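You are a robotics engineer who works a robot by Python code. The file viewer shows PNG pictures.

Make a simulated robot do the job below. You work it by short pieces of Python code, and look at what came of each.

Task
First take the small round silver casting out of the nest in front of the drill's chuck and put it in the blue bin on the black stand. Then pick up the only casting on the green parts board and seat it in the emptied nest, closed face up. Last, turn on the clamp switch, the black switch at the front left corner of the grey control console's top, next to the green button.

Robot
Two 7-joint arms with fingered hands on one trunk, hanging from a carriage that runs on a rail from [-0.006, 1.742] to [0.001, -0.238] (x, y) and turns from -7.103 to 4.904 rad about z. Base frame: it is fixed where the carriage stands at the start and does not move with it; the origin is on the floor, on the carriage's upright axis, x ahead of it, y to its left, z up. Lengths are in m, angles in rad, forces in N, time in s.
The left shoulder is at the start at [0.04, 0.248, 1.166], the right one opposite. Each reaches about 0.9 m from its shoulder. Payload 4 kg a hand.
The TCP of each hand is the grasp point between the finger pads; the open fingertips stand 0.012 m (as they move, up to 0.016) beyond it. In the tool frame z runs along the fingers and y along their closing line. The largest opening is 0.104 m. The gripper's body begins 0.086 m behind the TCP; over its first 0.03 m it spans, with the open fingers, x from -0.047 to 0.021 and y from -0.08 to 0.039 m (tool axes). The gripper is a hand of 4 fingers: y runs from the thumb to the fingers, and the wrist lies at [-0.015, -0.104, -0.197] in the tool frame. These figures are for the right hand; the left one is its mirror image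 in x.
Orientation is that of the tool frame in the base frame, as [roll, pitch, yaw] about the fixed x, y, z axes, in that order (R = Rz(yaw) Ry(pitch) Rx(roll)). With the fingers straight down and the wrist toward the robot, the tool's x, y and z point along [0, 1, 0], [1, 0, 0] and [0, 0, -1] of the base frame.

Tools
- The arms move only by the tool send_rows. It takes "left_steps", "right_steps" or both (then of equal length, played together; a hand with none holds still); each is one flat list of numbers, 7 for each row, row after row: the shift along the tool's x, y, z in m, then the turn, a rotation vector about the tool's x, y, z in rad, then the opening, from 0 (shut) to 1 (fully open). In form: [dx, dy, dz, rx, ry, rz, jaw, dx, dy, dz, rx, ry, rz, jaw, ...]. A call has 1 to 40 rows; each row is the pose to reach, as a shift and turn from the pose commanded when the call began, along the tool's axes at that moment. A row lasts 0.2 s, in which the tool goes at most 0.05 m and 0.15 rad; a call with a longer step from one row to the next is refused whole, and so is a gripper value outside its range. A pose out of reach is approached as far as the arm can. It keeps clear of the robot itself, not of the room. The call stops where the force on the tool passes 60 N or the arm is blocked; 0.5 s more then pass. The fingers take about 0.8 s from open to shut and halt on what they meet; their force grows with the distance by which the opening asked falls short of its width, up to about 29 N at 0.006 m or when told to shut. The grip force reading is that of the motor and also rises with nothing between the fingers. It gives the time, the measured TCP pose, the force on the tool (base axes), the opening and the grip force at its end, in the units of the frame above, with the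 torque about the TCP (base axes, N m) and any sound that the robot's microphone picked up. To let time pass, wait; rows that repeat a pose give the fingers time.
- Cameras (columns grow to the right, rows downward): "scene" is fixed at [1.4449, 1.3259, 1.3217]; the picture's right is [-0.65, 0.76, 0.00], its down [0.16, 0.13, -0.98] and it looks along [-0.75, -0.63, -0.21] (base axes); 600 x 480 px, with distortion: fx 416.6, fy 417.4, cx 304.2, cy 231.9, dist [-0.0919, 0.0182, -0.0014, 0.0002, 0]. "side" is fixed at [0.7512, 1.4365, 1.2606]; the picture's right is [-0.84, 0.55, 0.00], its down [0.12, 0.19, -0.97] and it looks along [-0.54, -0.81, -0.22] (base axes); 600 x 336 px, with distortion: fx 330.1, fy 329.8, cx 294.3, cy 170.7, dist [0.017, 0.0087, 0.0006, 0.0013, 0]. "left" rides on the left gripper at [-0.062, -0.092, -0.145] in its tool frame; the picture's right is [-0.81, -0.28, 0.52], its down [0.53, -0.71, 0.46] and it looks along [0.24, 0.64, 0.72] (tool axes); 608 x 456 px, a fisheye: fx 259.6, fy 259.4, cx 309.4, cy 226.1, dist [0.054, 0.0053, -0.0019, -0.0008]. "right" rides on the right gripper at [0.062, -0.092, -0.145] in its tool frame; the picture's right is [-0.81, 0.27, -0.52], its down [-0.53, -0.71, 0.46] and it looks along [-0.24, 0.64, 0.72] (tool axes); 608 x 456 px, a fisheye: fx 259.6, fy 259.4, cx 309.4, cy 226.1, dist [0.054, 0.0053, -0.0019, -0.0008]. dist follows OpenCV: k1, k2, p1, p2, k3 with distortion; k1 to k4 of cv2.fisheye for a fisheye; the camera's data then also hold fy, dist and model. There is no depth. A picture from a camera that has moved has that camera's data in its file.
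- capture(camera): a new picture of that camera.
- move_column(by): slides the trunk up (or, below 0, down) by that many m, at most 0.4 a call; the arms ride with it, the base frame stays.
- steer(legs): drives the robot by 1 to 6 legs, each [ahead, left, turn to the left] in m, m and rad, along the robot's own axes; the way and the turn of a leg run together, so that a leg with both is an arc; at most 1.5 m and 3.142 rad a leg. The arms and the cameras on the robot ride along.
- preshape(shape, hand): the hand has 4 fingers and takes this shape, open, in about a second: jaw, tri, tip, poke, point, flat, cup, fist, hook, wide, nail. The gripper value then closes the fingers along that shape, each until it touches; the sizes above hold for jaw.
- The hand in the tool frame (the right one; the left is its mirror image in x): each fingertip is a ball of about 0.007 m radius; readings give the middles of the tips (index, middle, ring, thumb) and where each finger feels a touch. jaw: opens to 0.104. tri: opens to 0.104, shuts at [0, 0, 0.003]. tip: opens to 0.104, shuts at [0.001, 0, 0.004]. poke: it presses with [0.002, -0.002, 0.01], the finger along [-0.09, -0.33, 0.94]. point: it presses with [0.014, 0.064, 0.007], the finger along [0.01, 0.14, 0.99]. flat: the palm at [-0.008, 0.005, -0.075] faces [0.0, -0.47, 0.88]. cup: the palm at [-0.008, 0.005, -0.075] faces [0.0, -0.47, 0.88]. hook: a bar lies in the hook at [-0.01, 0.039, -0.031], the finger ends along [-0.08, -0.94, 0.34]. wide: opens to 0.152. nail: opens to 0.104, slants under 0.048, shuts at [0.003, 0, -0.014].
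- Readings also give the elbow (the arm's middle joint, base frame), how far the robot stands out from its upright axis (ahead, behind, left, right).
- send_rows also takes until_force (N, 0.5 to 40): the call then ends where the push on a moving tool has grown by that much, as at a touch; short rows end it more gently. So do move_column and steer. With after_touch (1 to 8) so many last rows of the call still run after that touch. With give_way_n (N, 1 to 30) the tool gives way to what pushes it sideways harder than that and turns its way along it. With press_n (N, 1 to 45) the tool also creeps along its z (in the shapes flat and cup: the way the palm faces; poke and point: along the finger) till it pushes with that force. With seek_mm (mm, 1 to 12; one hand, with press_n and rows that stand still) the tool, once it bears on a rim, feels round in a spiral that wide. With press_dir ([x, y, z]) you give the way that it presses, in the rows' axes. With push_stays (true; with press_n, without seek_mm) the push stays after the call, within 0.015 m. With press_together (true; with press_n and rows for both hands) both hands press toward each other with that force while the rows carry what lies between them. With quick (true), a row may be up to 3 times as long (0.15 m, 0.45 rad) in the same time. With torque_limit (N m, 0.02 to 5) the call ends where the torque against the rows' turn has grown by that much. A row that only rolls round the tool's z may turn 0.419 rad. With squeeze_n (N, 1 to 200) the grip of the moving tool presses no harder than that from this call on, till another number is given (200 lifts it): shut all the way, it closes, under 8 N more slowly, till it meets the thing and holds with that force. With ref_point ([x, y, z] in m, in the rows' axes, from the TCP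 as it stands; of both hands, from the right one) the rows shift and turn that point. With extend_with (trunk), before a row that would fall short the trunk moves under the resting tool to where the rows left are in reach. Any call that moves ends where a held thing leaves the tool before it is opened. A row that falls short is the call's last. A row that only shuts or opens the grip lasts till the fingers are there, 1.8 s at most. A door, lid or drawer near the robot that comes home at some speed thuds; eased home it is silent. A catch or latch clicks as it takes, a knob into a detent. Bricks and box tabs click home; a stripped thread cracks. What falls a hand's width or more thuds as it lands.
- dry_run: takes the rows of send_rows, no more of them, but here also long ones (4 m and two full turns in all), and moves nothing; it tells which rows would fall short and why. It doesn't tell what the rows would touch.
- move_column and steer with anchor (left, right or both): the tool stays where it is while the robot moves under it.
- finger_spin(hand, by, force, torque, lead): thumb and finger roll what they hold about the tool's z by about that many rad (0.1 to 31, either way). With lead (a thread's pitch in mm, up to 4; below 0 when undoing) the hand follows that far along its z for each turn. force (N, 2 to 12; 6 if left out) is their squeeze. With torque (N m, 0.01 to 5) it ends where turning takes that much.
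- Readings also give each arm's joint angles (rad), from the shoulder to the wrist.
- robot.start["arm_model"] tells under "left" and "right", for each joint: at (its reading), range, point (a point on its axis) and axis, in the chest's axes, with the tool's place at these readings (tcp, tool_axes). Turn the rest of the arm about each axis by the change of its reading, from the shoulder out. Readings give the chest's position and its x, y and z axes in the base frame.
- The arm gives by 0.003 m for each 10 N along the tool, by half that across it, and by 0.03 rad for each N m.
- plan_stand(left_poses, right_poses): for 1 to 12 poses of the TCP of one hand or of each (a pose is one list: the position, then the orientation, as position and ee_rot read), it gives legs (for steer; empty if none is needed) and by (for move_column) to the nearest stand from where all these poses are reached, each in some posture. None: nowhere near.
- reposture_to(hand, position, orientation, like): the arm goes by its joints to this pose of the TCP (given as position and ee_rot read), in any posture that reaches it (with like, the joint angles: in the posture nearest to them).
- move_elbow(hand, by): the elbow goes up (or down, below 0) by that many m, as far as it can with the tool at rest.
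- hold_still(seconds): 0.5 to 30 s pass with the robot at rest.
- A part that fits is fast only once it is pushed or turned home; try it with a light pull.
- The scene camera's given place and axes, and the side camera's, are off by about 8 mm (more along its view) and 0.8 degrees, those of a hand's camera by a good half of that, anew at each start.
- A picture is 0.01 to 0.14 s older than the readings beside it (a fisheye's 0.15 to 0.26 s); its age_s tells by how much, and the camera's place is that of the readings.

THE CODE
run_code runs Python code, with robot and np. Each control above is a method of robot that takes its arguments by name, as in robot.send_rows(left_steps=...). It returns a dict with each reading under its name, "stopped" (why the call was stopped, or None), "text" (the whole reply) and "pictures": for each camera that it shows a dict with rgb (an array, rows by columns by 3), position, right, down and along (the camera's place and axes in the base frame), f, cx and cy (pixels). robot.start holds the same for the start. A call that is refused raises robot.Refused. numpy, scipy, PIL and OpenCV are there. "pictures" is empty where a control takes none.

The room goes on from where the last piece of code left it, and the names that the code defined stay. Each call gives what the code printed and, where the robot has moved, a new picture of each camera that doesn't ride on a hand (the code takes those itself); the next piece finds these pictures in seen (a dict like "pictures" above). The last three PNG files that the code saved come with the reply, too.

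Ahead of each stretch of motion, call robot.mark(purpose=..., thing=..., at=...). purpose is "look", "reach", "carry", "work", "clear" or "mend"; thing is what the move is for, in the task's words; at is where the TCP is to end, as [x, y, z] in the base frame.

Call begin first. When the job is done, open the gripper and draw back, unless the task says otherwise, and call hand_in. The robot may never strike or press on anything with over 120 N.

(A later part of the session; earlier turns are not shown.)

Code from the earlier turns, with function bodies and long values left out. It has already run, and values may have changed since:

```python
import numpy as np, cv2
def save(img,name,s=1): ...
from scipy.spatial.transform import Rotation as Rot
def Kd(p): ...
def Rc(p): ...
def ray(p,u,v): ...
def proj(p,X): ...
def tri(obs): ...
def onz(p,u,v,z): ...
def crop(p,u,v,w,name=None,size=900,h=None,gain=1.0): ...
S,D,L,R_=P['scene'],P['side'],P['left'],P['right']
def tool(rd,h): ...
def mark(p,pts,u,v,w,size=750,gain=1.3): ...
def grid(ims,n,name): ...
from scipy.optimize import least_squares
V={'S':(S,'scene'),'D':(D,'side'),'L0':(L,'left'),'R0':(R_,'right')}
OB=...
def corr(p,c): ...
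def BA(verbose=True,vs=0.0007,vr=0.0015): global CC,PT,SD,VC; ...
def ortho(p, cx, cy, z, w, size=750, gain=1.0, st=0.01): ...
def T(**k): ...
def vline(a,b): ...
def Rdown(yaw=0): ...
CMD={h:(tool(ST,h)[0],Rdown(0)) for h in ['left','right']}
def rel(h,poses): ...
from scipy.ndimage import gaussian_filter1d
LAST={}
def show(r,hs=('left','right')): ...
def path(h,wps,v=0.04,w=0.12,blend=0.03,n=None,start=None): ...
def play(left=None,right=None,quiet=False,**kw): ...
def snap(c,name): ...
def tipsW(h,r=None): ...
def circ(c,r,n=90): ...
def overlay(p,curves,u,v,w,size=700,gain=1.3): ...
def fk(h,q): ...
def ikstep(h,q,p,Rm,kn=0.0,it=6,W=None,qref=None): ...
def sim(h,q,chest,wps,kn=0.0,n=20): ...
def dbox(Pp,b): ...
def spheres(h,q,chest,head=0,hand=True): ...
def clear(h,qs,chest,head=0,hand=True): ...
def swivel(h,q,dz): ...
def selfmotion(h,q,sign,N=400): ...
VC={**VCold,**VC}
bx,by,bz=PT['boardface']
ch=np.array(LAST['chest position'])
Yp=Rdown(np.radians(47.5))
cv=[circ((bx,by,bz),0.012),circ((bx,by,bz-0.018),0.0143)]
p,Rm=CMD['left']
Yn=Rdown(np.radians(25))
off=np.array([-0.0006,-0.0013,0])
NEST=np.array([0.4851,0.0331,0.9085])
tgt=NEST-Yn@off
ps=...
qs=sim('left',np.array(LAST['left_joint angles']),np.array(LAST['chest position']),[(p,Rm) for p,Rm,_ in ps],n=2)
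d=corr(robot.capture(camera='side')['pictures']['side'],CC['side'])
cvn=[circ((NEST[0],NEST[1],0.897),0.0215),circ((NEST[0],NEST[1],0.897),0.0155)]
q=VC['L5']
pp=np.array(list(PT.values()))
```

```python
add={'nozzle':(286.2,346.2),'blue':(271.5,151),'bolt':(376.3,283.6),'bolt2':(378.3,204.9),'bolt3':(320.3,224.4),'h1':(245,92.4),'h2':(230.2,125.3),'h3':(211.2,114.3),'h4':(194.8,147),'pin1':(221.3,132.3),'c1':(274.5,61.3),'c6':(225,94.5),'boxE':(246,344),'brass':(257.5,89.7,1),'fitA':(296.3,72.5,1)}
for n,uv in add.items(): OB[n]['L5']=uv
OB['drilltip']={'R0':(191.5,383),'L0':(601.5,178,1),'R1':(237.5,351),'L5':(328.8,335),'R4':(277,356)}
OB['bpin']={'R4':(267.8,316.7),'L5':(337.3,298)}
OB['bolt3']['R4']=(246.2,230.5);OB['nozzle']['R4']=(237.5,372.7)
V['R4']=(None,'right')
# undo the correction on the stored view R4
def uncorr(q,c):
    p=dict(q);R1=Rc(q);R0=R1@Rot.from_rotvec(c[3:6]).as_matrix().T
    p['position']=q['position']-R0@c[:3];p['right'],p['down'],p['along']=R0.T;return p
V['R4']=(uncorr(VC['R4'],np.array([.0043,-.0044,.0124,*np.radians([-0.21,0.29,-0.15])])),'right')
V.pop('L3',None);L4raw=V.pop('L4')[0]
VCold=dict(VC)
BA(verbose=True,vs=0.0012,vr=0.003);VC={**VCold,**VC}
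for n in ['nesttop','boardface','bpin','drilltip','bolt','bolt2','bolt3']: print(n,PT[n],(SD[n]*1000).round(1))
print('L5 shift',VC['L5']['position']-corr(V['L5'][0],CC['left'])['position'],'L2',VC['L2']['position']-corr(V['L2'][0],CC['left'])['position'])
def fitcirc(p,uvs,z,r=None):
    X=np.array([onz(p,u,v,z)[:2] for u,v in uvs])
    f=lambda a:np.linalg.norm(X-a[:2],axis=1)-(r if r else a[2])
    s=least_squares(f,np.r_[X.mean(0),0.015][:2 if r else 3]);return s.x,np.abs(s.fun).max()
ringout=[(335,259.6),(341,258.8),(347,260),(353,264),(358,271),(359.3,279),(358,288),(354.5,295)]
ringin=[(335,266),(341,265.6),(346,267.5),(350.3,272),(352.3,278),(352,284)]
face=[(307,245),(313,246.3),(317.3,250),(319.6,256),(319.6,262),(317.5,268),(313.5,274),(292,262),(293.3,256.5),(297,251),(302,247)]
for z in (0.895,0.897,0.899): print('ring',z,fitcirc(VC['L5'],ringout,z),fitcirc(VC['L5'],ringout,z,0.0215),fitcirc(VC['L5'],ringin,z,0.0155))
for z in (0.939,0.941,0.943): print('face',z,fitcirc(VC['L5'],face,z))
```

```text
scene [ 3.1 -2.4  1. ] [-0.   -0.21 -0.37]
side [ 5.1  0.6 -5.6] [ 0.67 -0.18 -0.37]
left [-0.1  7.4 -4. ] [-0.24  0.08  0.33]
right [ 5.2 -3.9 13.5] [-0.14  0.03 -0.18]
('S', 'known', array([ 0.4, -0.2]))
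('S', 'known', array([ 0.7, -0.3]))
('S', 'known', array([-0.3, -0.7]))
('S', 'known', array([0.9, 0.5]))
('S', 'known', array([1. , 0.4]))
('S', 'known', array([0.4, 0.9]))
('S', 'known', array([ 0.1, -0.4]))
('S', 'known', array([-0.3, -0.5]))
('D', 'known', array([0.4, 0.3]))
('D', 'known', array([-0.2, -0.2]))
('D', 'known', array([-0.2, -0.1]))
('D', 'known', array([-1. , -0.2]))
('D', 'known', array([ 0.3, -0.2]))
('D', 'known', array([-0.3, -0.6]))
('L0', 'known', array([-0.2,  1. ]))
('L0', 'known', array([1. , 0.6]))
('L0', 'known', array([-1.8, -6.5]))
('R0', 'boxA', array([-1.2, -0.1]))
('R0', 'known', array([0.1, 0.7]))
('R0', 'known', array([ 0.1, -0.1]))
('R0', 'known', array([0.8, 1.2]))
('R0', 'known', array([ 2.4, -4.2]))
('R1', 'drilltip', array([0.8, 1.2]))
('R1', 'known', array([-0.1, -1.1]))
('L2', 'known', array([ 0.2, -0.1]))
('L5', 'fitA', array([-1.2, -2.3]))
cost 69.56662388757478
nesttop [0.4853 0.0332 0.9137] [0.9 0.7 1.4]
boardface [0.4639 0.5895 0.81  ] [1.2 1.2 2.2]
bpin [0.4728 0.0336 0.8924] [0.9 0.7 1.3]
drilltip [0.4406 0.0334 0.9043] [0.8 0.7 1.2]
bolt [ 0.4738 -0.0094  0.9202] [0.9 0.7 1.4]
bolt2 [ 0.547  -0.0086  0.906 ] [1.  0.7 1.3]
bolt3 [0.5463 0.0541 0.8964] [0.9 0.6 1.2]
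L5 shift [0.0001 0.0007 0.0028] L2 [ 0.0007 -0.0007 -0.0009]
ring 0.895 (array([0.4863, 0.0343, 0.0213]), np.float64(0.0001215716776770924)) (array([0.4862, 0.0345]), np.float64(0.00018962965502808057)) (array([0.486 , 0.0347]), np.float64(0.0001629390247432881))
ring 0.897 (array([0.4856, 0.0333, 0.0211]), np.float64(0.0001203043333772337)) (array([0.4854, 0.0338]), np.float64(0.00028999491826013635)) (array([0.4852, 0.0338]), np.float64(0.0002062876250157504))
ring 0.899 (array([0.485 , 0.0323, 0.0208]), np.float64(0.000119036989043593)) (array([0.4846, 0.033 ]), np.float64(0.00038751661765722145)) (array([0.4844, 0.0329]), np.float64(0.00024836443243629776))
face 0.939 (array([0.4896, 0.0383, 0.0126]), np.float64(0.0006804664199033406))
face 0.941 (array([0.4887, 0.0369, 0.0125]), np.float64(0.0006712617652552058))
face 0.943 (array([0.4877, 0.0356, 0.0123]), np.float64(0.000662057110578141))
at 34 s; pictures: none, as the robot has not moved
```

```python
Rm_l=np.array([[-0.8116,0.5317,0.2421],[-0.2743,-0.7125,0.6457],[0.5159,0.4577,0.7241]]);u_,_,vt=np.linalg.svd(Rm_l);Rm_l=u_@vt
Lt=dict(L);Lt['position']=np.array([-0.062,-0.092,-0.145]);Lt['right'],Lt['down'],Lt['along']=Rm_l.T
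for c in (np.array([0.0006,0.0087,-0.0029,-0.0033,0.0037,0.005]),CC['left']):
    Lc=corr(Lt,c);print('cam in tool',Lc['position'])
    print(' tips',proj(Lc,[[-0.0051,0.0577,0.003],[0.0114,0.059,0.0045],[-0.0012,0.0583,0.0016],[0.0001,0.0281,0.0042]]).round(1).tolist(),'obs (294.3,205.5),(278.8,216.3),(289.5,209.8),(298,236.5)')
    for z in (-0.0025,-0.0005,0.0015): print(' face',z,fitcirc(Lc,face,z)[0])
    Rt=Rc(VC['L5'])@Rc(Lc).T;pt=VC['L5']['position']-Rt@Lc['position'];print(' TCP from L5',pt,Rot.from_matrix(Rt).as_euler('xyz'),'casting',pt+Rt@[-0.0003,-0.0018,0])
print(V['L5'][0]['position'],LAST['left_position'],CMD['left'][0]+Yn@[-0.062,-0.092,-0.145])
def avg(cam,n=6):
    ps=[robot.capture(camera=cam)['pictures'][cam] for _ in range(n)];q=corr(ps[0],CC[cam]);q['rgb']=np.mean([p['rgb'] for p in ps],0).astype(np.uint8);return q
d=avg('side');s_=avg('scene')
cv=[circ((0.4853,0.0333,0.9407),0.012),circ((0.4853,0.0333,0.9235),0.0143),circ((0.4853,0.0333,0.889),0.0215)]
grid([overlay(d,cv,161,183,13,gain=1.5),overlay(s_,cv,211,249,13,gain=1.7)],2,'a.png')
```

```text
cam in tool [-0.0586 -0.1002 -0.1428]
 tips [[294.8, 204.9], [280.4, 215.3], [290.1, 206.2], [299.6, 234.2]] obs (294.3,205.5),(278.8,216.3),(289.5,209.8),(298,236.5)
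 face -0.0025 [ 0.0002 -0.0015  0.012 ]
 face -0.0005 [ 0.001  -0.0001  0.0122]
 face 0.0015 [0.0019 0.0013 0.0123]
 TCP from L5 [0.4876 0.0337 0.944 ] [-3.14   -0.0011  2.0103] casting [0.4861 0.0326 0.944 ]
cam in tool [-0.0589 -0.0998 -0.1446]
 tips [[296.3, 206.3], [282.0, 216.6], [291.6, 207.5], [301.2, 235.6]] obs (294.3,205.5),(278.8,216.3),(289.5,209.8),(298,236.5)
 face -0.0025 [0.0011 0.0002 0.0122]
 face -0.0005 [0.0019 0.0016 0.0123]
 face 0.0015 [0.0028 0.0031 0.0125]
 TCP from L5 [0.4873 0.0335 0.942 ] [-3.1398  0.0013  2.0093] casting [0.4858 0.0324 0.942 ]
[ 0.4304 -0.0622  1.0845] [0.4859, 0.0351, 0.9403] [ 0.4288 -0.0609  1.085 ]
at 34 s; pictures: a.png
```

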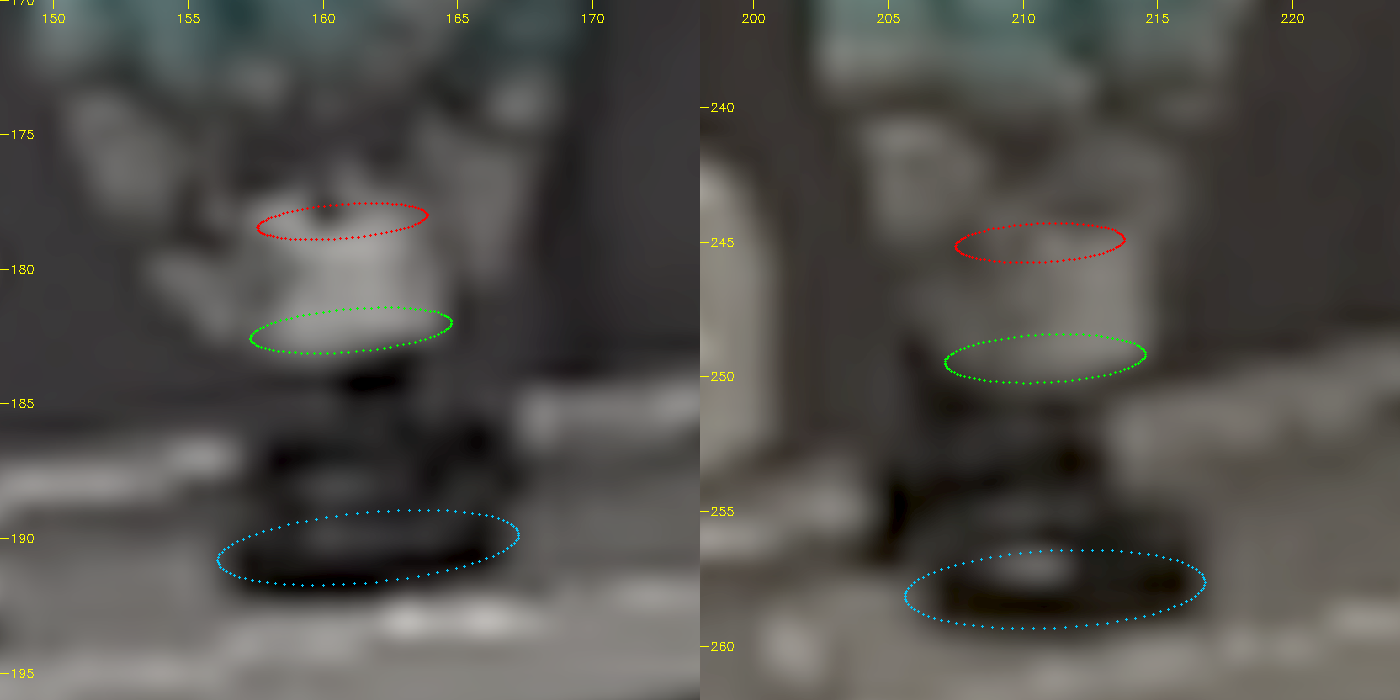

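```python
tx,ty=0.4853,0.0341
zs=[0.935,0.930,0.925,0.921,0.918,0.916,0.914,0.912,0.910,0.9085,0.907,0.9055,0.904,0.9025]
r=play(left=[((tx,ty,z),Yn,0) for z in zs],until_force=3)
q=snap('left','L6');d=avg('side');s_=avg('scene')
cv=[circ((0.4853,0.0333,0.908),0.012),circ((0.4853,0.0333,0.897),0.0215),circ((0.4853,0.0333,0.897),0.0155)]
grid([crop(q,315,268,42,size=700,gain=2.0),overlay(d,cv[:1],161,185,13,gain=1.5)],2,'a.png')
```

```text
stopped stopped in row 11 (left hand): the force on the tool changed by as much as was asked; the commanded pose now lies on the row's line, as far along as the tool got clock 36.2 chest [0.0006, -0.0002, 1.4212] base [0.0001, -0.0006, -0.002]
left {'position': [0.4853, 0.034, 0.9119], 'ee_rot': [-3.141, 0.005, 2.009], 'wrist_force': [-0.2, 0.5, 0.7], 'moment': [0.01, -0.02, -0.01], 'finger_gap': 0.0232, 'grasp_force': 10.0, 'shape': 'tip', 'fingertips': [[-0.0001, 0.017, 0.0042], [0.0094, -0.0019, -0.0584], [0.0248, -0.0043, -0.066], [-0.0008, -0.0198, 0.0036]], 'touch': [[-0.0011, 0.0129, 0.0037], None, None, [-0.0008, -0.0149, 0.003]], 'joint angles': [0.661, 0.316, -1.36, 1.559, 0.072, -1.513, 1.702], 'elbow': [0.2434, 0.3201, 1.1749]}
{"left joints allow a turn about the tool's z of": [1.571, -1.92]}
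at 36 s; pictures: scene, side, a.png
```

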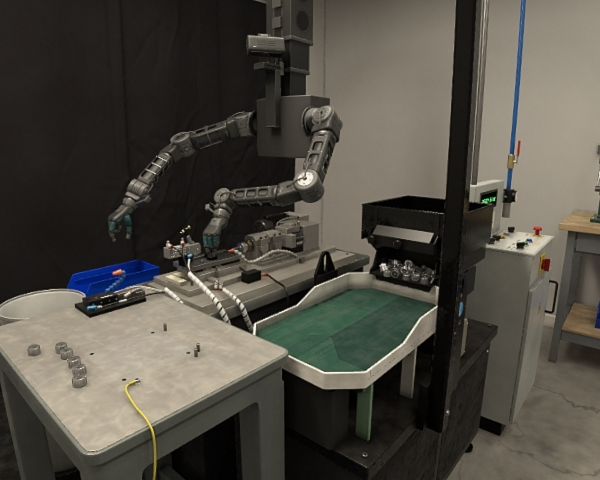

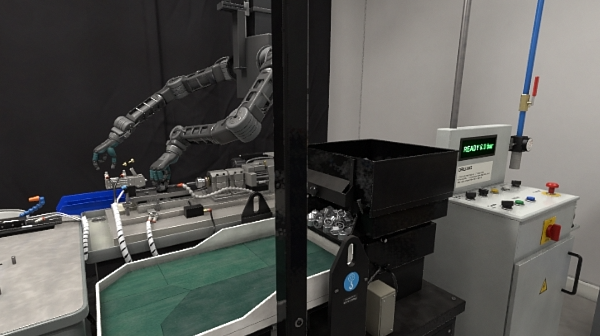

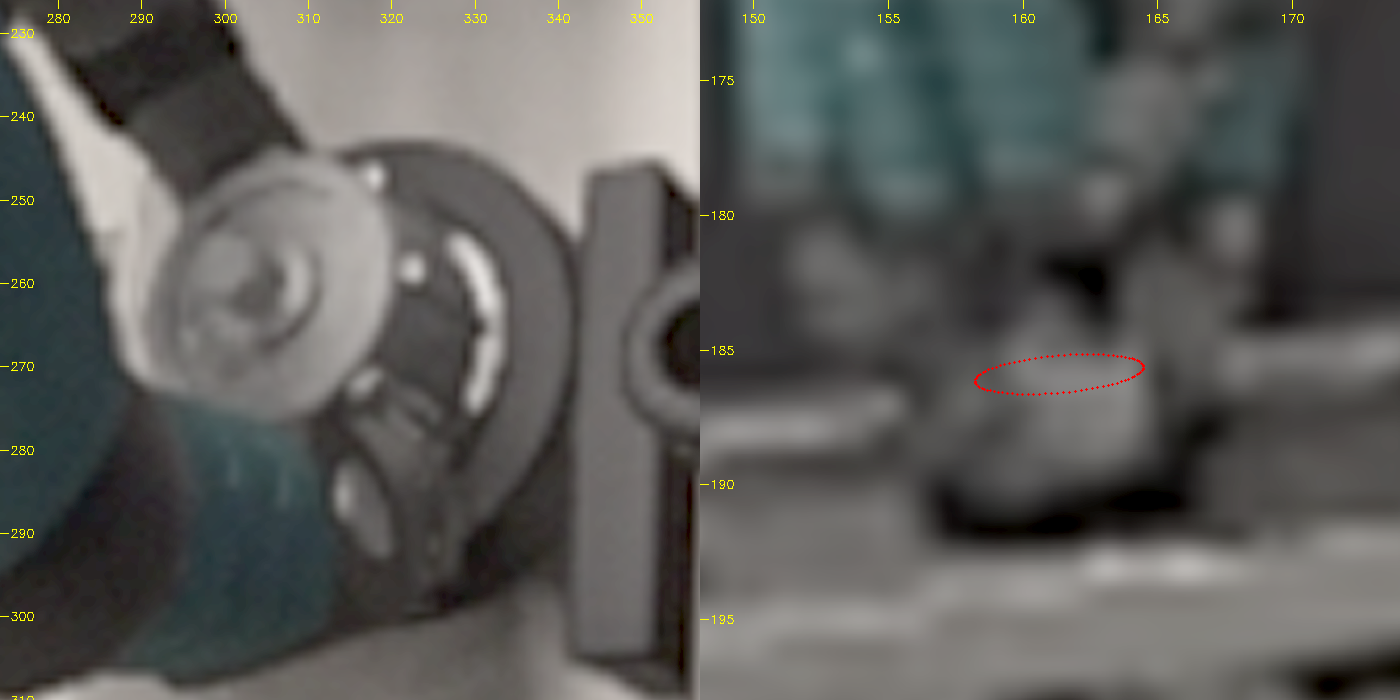

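```python
def stretch(p,u,v,w,lo,hi,size=600):
    q=dict(p);q['rgb']=np.clip((p['rgb'].astype(float)-lo)/(hi-lo)*255,0,255).astype(np.uint8);return crop(q,u,v,w,size=size)
l6=avg('left',8)
grid([stretch(VC['R1'],250,318,14,0,110),stretch(VC['R4'],266,305,24,0,70),stretch(VC['L5'],338,283,24,0,70),stretch(VC['R2'],288,300,20,0,110),stretch(l6,316,266,36,0,140),stretch(VC['L3'],313,268,25,0,110)],3,'a.png')
for v,uv in (('L5',[(335,268.2),(339,267.9),(343,268.8)]),('R4',[(262,285.6),(266,284.8),(270,285.2)])):
    top={'L5':[(335,266),(339,265.5),(343,266.2)],'R4':[(262,282.8),(266,281.8),(270,282)]}[v]
    rt=np.mean([np.hypot(*(onz(VC[v],a,b,0.897)[:2]-[0.4853,0.0335])) for a,b in top])
    print(v,'top r',rt,[(z,round(np.mean([np.hypot(*(onz(VC[v],a,b,z)[:2]-[0.4853,0.0335])) for a,b in uv]),4)) for z in (0.894,0.893,0.892,0.891,0.890)])
d0=dict(d);d0['rgb']=((D['rgb'].astype(float)+robot.start['pictures']['side']['rgb'])/2).astype(np.uint8)
s0=dict(s_);s0['rgb']=((S['rgb'].astype(float)+robot.start['pictures']['scene']['rgb'])/2).astype(np.uint8)
grid([crop(d0,161,186,9,size=600,gain=1.5),crop(d,161,186,9,size=600,gain=1.5),crop(s0,211,254,9,size=600,gain=1.7),crop(s_,211,254,9,size=600,gain=1.7)],2,'b.png')
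```

```text
L5 top r 0.015286001387181608 [(0.894, np.float64(0.0142)), (0.893, np.float64(0.0145)), (0.892, np.float64(0.0149)), (0.891, np.float64(0.0153)), (0.89, np.float64(0.0157))]
R4 top r 0.016028635738115225 [(0.894, np.float64(0.0143)), (0.893, np.float64(0.0145)), (0.892, np.float64(0.0148)), (0.891, np.float64(0.0151)), (0.89, np.float64(0.0154))]
at 36 s; pictures: a.png, b.png
```

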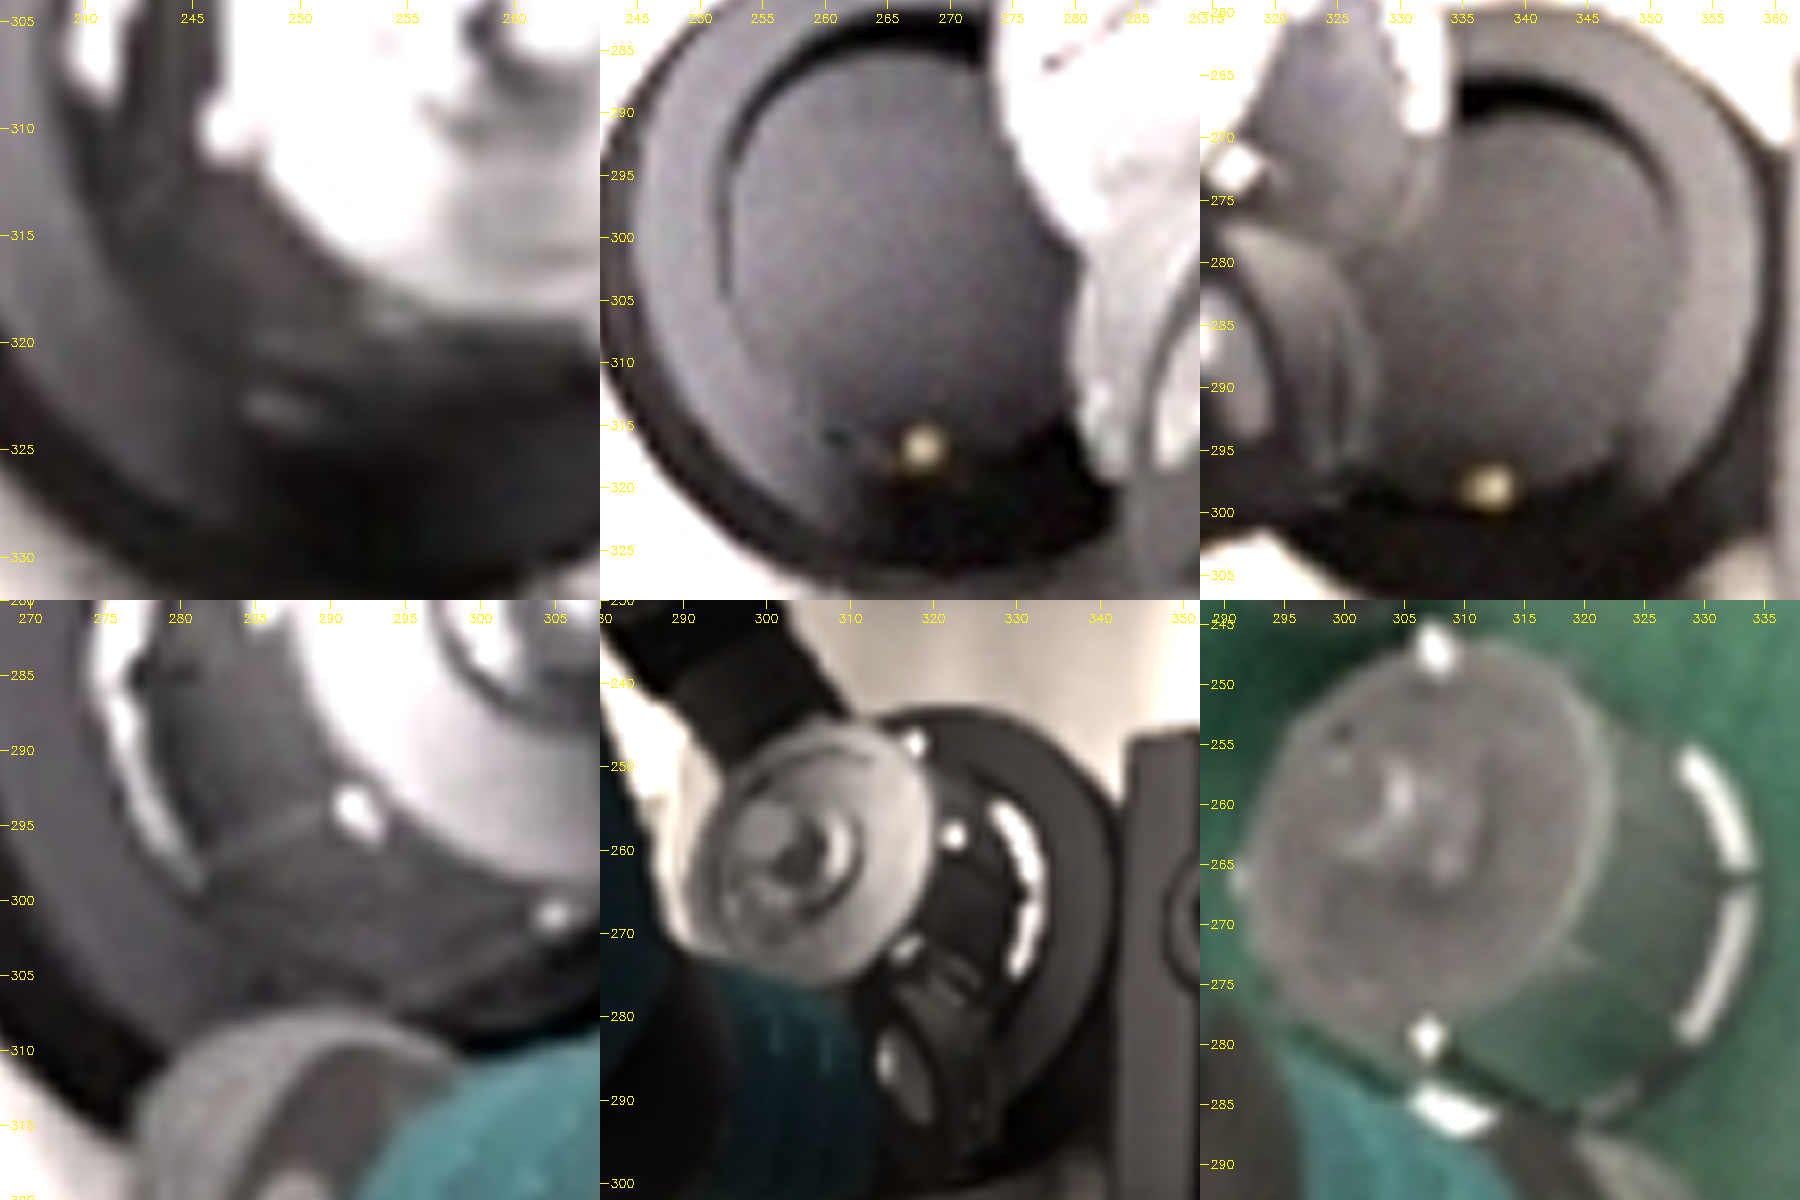

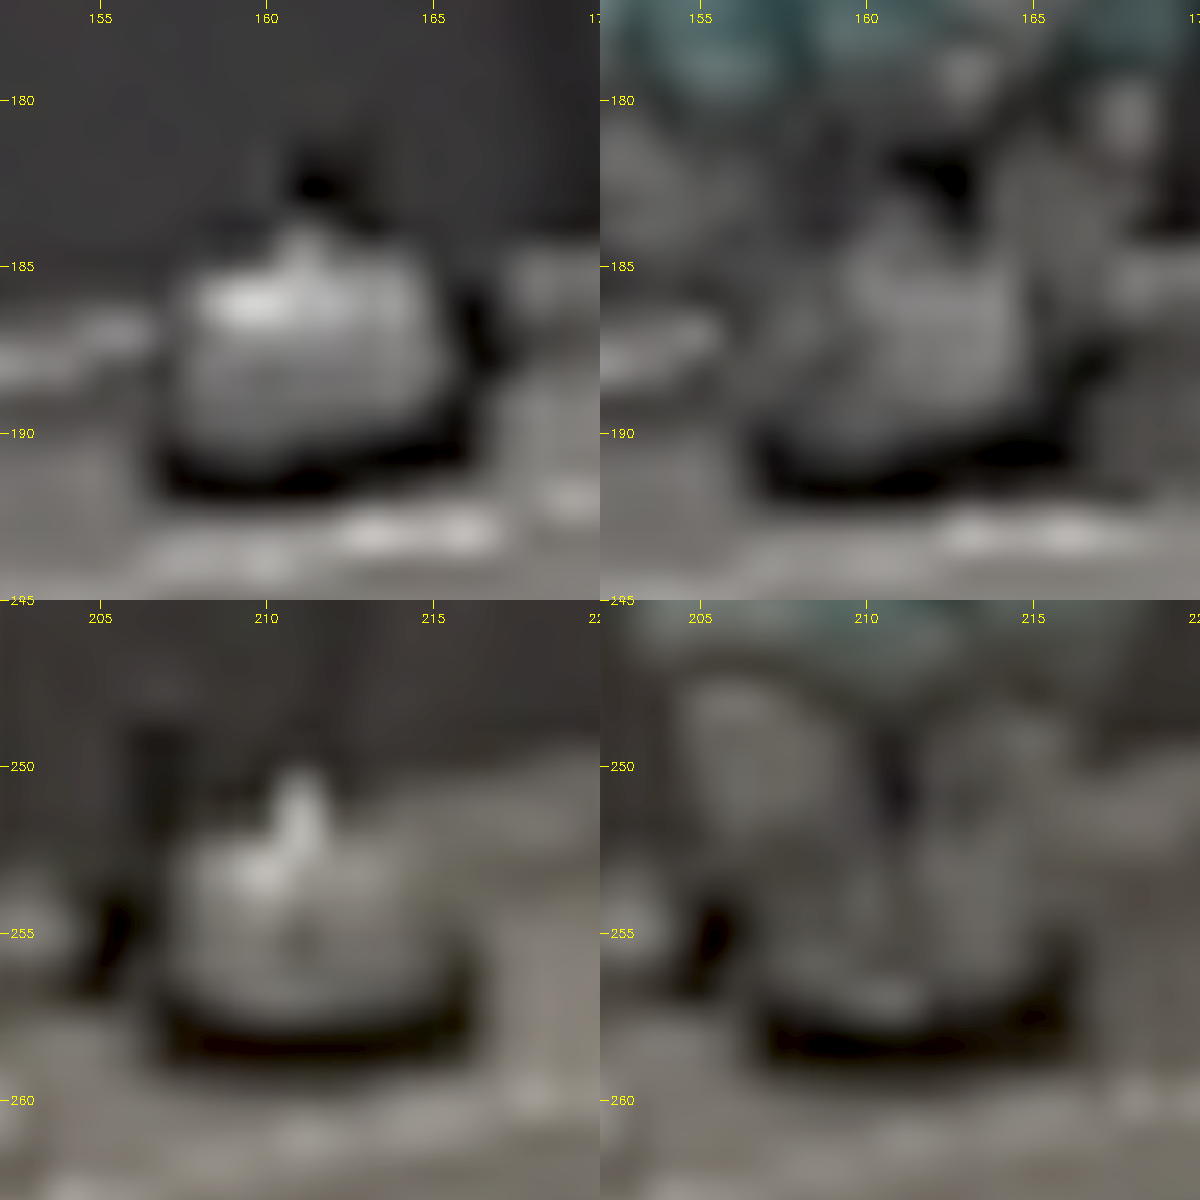

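```python
def edgefit(p,c,r,z,angs,sign,srch=0.002,fixr=None):
    g=cv2.cvtColor(p['rgb'],cv2.COLOR_RGB2GRAY).astype(np.float32);g=np.sqrt(g);pts=[]
    for a in np.radians(angs):
        rr=np.linspace(r-srch,r+srch,41);X=np.stack([c[0]+rr*np.cos(a),c[1]+rr*np.sin(a),np.full(41,z)],1);uv=proj(p,X).astype(np.float32)
        from scipy.ndimage import map_coordinates
        pr=map_coordinates(g,[uv[:,1],uv[:,0]],order=3);gr=np.gradient(gaussian_filter1d(pr,1.5));gr=np.abs(gr) if sign==0 else gr*sign
        pts.append(uv[3+np.argmax(gr[3:-3])])
    return np.array(pts)
def showpts(p,sets,u,v,w,gain=2,size=700):
    o=crop(p,u,v,w,size=size,gain=gain);s=size/(2*w)
    for i,c in enumerate(sets):
        for q in c: cv2.circle(o,(int((q[0]-u+w)*s),int((q[1]-v+w)*s)),2,[(255,0,0),(0,255,0),(0,200,255)][i%3],-1)
    return o
R2=VC['R2']
ringR2=[(297,257.8),(289,256.5),(281,258),(274,262.5),(268.5,269),(265.3,278),(265,287),(267.5,297),(272,306)]
faceR2=[(287.3,279),(288.5,272),(292,266.5),(297,263.2),(303,262.3),(309,264),(315,269),(318.5,276),(289,288),(293,294.5),(299,298.5),(306,300)]
ringL6=[(316,243.5),(322,242.8),(329,244),(335,248),(339.5,254),(341.8,262),(341.2,271),(338.5,279),(333.5,286)]
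faceL6=[(308,244.5),(313,245.7),(317,249.3),(319.4,255),(319.4,262),(317,268),(312.5,273.5),(307,276.3),(291,265),(292.3,258),(296,251.5),(302,246.3)]
grid([showpts(R2,[ringR2,faceR2],293,285,38),showpts(l6,[ringL6,faceL6],316,268,36)],2,'a.png')
for n,p,rg,fc in (('old',R2,ringR2,faceR2),('new',l6,ringL6,faceL6)):
    c=fitcirc(p,rg,0.897,0.0213)[0];print(n,'ring',c,fitcirc(p,rg,0.897))
    for z in (0.907,0.909,0.911,0.913,0.915): f=fitcirc(p,fc,z)[0];print('  ',z,((f[:2]-c)*1000).round(1),f[2].round(4))
```

```text
old ring [0.4867 0.0332] (array([0.4857, 0.0315, 0.0229]), np.float64(0.0001248770191983918))
   0.907 [ 0.7 -3.1] 0.0131
   0.909 [ 0.  -1.9] 0.0129
   0.911 [-0.7 -0.6] 0.0128
   0.913 [-1.4  0.6] 0.0126
   0.915 [-2.1  1.9] 0.0124
new ring [0.4874 0.0354] (array([0.4872, 0.0359, 0.0217]), np.float64(0.00012548913744925283))
   0.907 [3.2 4.2] 0.0127
   0.909 [2.3 2.8] 0.0126
   0.911 [1.3 1.5] 0.0124
   0.913 [0.4 0.1] 0.0122
   0.915 [-0.5 -1.2] 0.012
at 36 s; pictures: a.png
```

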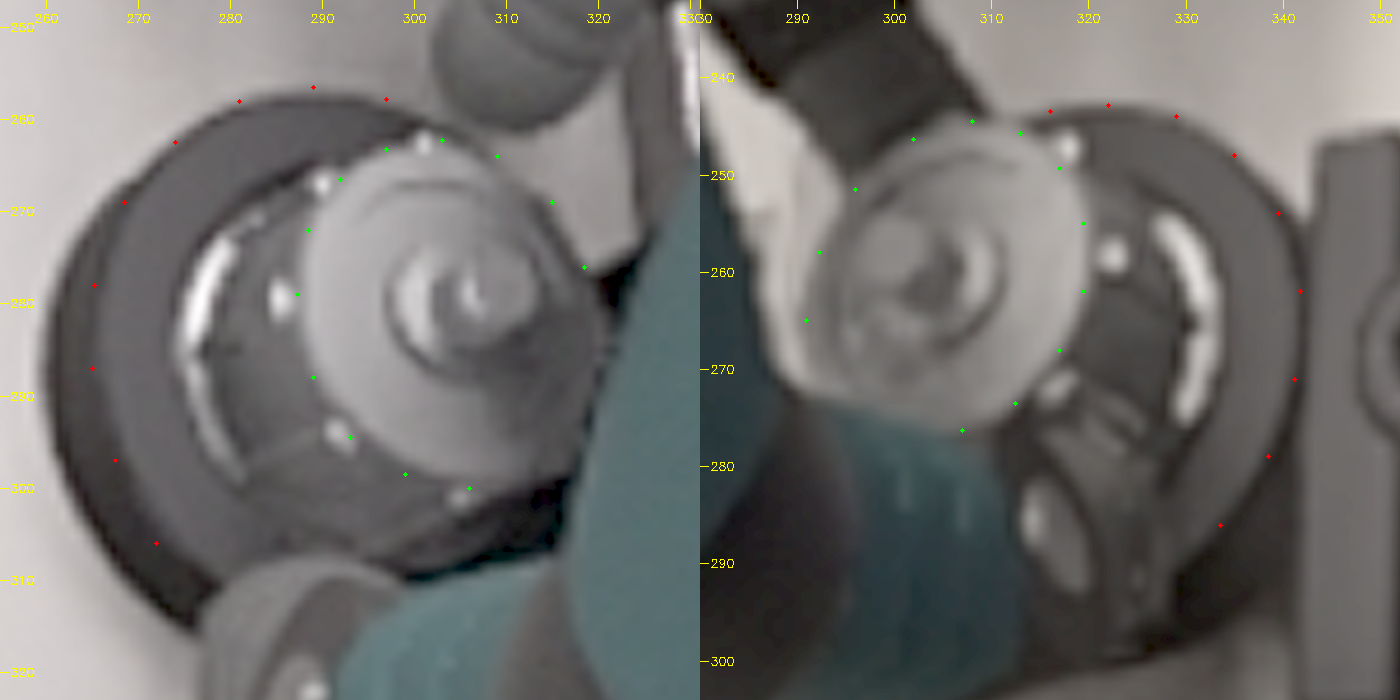

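```python
robot.mark(purpose='work',thing='seat the casting in the nest',at=[0.4853,0.034,0.9085])
CMD['left']=(np.array([tx,ty,0.9119]),Yn)
p,Rm=CMD['left']
r=play(left=[(p,Rm,0)]*5,press_n=6)
print(r['text'][-600:])
l7=avg('left',4);d7=avg('side')
grid([showpts(l7,[ringL6,faceL6],316,268,36),crop(d7,161,186,9,size=700,gain=1.5)],2,'a.png')
```

```text
stopped None clock 37.4 chest [0.0007, -0.0, 1.4212] base [0.0001, -0.0006, -0.002]
left {'position': [0.4856, 0.0339, 0.9116], 'ee_rot': [3.138, -0.002, 2.01], 'wrist_force': [-0.5, 1.8, 5.3], 'mean force': [-1.12, 1.18, 4.44], 'moment': [-0.01, -0.04, -0.01], 'finger_gap': 0.0234, 'grasp_force': 10.1, 'shape': 'tip', 'fingertips': [[0.0, 0.0165, 0.0034], [0.0094, -0.0019, -0.0584], [0.0248, -0.0043, -0.066], [-0.0008, -0.0198, 0.0036]], 'touch': [[-0.0012, 0.0132, 0.0058], None, None, [0.0003, -0.015, 0.0028]], 'joint angles': [0.661, 0.309, -1.361, 1.553, 0.066, -1.518, 1.7], 'elbow': [0.2399, 0.3165, 1.1701]}
{"left joints allow a turn about the tool's z of": [1.571, -1.92]}
.0466
right_grasp_force: 0.1
right_shape: tip
right_fingertips: [[0.0002, 0.0299, 0.0044], [-0.0089, -0.0037, -0.0476], [-0.0255, -0.0071, -0.0556], [0.0003, -0.0311, 0.0031]]
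right_joint angles: [1.19, 0.824, -1.796, 1.145, -2.133, 0.445, -2.368]
right_elbow: [0.2614, -0.4639, 1.3234]
left joints allow a turn about the tool's z of: [1.571, -1.92]
trunk travel left (down, up): [-0.542, 0.221]
robot x, y, heading: [0.0001, -0.0006, -0.002]
stands out: [0.708, 0.094, 0.389, 0.537]
chest position: [0.0007, -0.0, 1.4212]
chest axes: [[1.0, 0.0, 0.0001], [0.0, 1.0, 0.0002], [-0.0001, -0.0002, 1.0]]
at 37 s; pictures: scene, side, a.png
```

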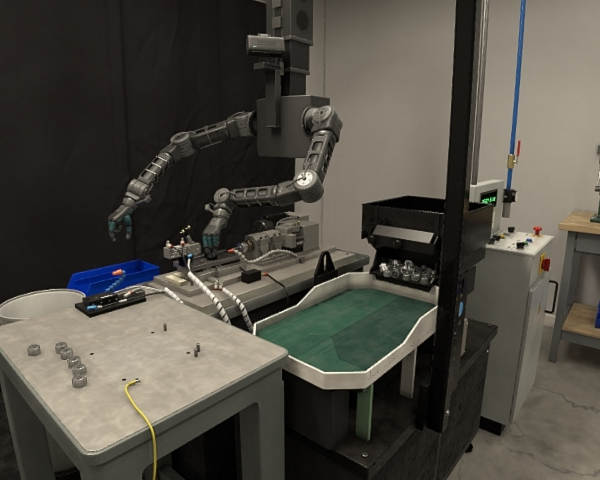

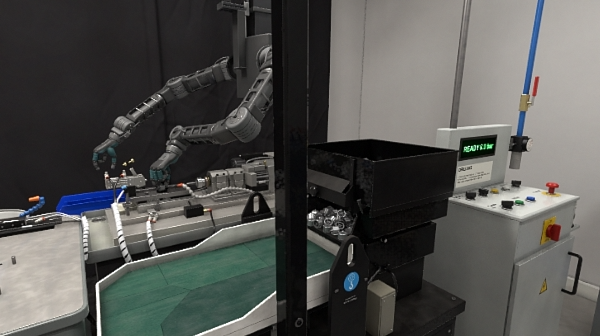

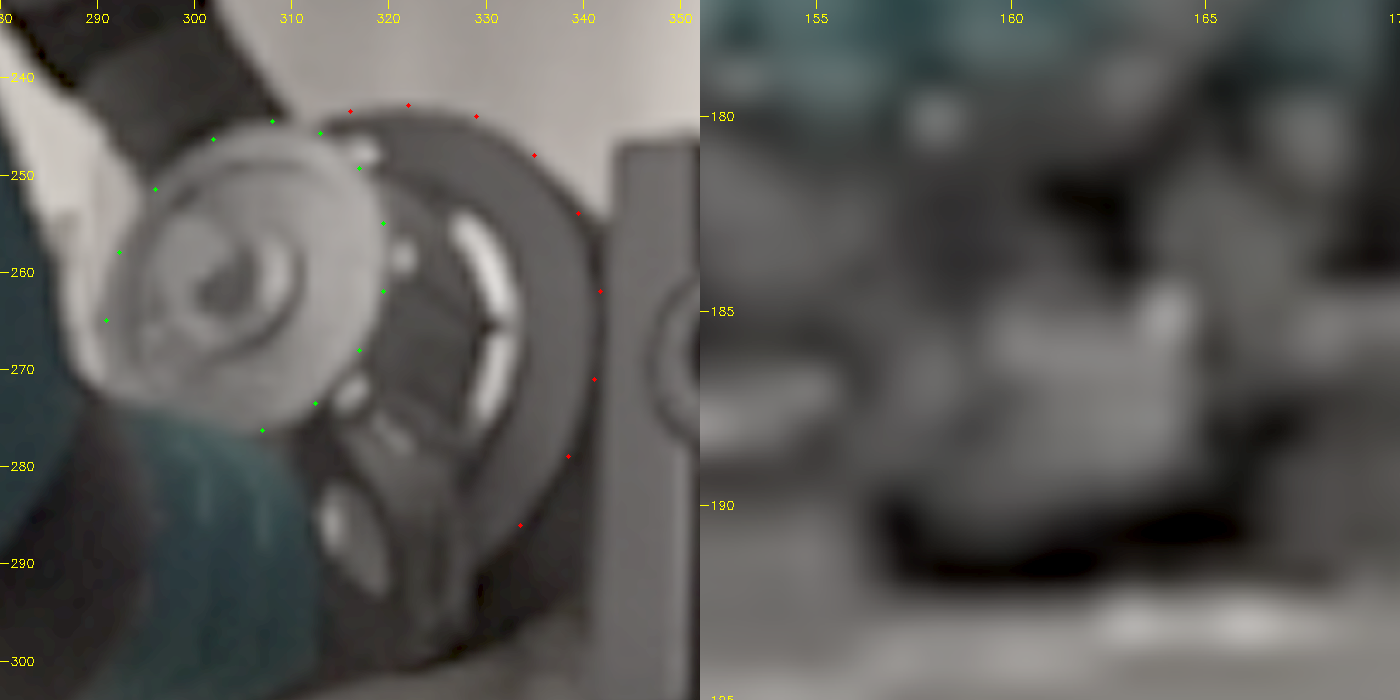

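```python
p,Rm=CMD['left']
r=play(left=[(p,Rm,0)]*3,press_n=8,seek_mm=3)
print([l for l in r['text'].split('\n') if not l.startswith(('left_','right_'))])
l8=avg('left',4);d8=avg('side')
grid([showpts(l8,[ringL6,faceL6],316,268,36),crop(d8,161,186,9,size=700,gain=1.5)],2,'a.png')
```

```text
stopped None clock 53.9 chest [0.0009, 0.0001, 1.4212] base [0.0001, -0.0006, -0.002]
left {'position': [0.4849, 0.0336, 0.9112], 'ee_rot': [3.136, -0.002, 2.011], 'wrist_force': [1.6, 2.8, 4.7], 'mean force': [-1.32, 1.26, 4.8], 'moment': [-0.02, -0.06, -0.01], 'finger_gap': 0.0216, 'grasp_force': 10.1, 'shape': 'tip', 'fingertips': [[-0.0001, 0.0173, 0.0032], [0.0094, -0.0019, -0.0584], [0.0248, -0.0043, -0.066], [0.0001, -0.0203, 0.0029]], 'touch': [[-0.0011, 0.0149, 0.0055], None, None, [-0.0003, -0.0137, 0.0033]], 'joint angles': [0.632, 0.297, -1.326, 1.552, 0.035, -1.524, 1.674], 'elbow': [0.2317, 0.3164, 1.1637]}
{"left joints allow a turn about the tool's z of": [1.571, -1.92], 'the left tool went since the first touch': [-0.0003, -0.0017, 0.0004]}
['clock: 53.9', "left joints allow a turn about the tool's z of: [1.571, -1.92]", 'the left tool went since the first touch: [-0.0003, -0.0017, 0.0004]', 'trunk travel left (down, up): [-0.542, 0.221]', 'robot x, y, heading: [0.0001, -0.0006, -0.002]', 'stands out: [0.708, 0.094, 0.387, 0.537]', 'chest position: [0.0009, 0.0001, 1.4212]', 'chest axes: [[1.0, 0.0, 0.0004], [0.0, 1.0, 0.0004], [-0.0004, -0.0004, 1.0]]']
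at 54 s; pictures: scene, side, a.png
```

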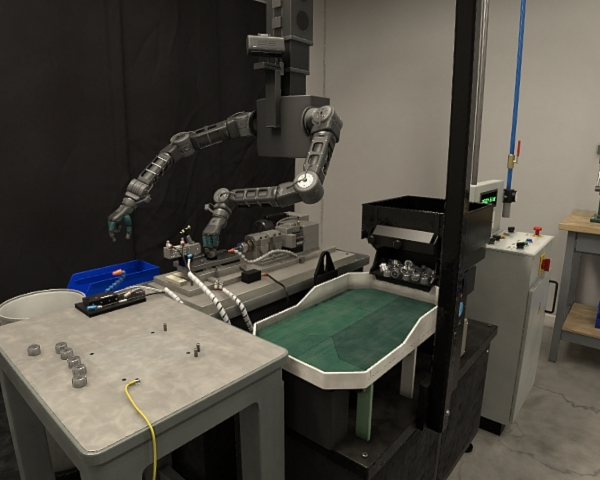

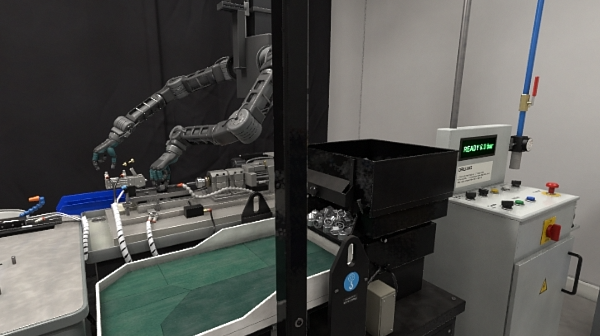

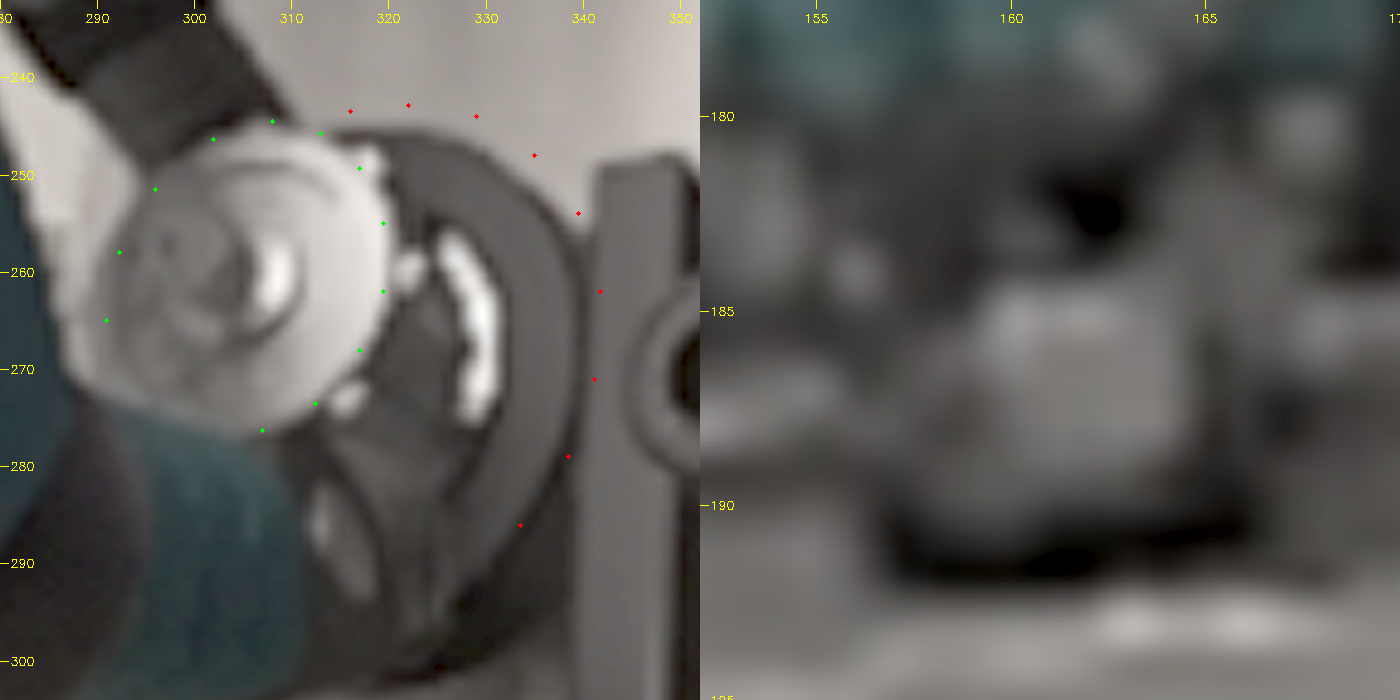

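```python
robot.mark(purpose='clear',thing='casting in the nest',at=[0.4853,0.034,0.912])
p,Rm=CMD['left']
r=play(left=[(p+[0,0.0003,0.001],Rm,0.38)])
print([l for l in r['text'].split('\n') if not l.startswith(('left_','right_'))])
l9=avg('left',6);d9=avg('side');s9=avg('scene')
grid([showpts(l9,[ringL6,faceL6],316,268,36),crop(R2,293,285,38,size=700,gain=2),crop(d9,161,186,9,size=700,gain=1.5),crop(d0,161,186,9,size=700,gain=1.5)],2,'a.png')
```

```text
stopped None clock 54.6 chest [0.0007, -0.0002, 1.4212] base [0.0001, -0.0006, -0.002]
left {'position': [0.4843, 0.0307, 0.9114], 'ee_rot': [3.139, -0.002, 2.009], 'wrist_force': [0.0, 0.8, 2.4], 'moment': [-0.01, -0.04, 0.02], 'finger_gap': 0.0297, 'grasp_force': 0.0, 'shape': 'tip', 'fingertips': [[-0.0005, 0.0219, 0.0039], [0.0092, -0.0025, -0.0576], [0.0253, -0.004, -0.0651], [-0.0004, -0.0233, 0.0024]], 'touch': [[-0.0028, 0.0229, 0.0118], None, None, None], 'joint angles': [0.63, 0.295, -1.326, 1.553, 0.037, -1.525, 1.674], 'elbow': [0.2323, 0.3134, 1.1672]}
{"left joints allow a turn about the tool's z of": [1.571, -1.92]}
['clock: 54.6', "left joints allow a turn about the tool's z of: [1.571, -1.92]", 'trunk travel left (down, up): [-0.542, 0.221]', 'robot x, y, heading: [0.0001, -0.0006, -0.002]', 'stands out: [0.708, 0.094, 0.386, 0.537]', 'chest position: [0.0007, -0.0002, 1.4212]', 'chest axes: [[1.0, -0.0001, 0.0001], [0.0001, 1.0, 0.0001], [-0.0001, -0.0001, 1.0]]']
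at 55 s; pictures: scene, side, a.png
```

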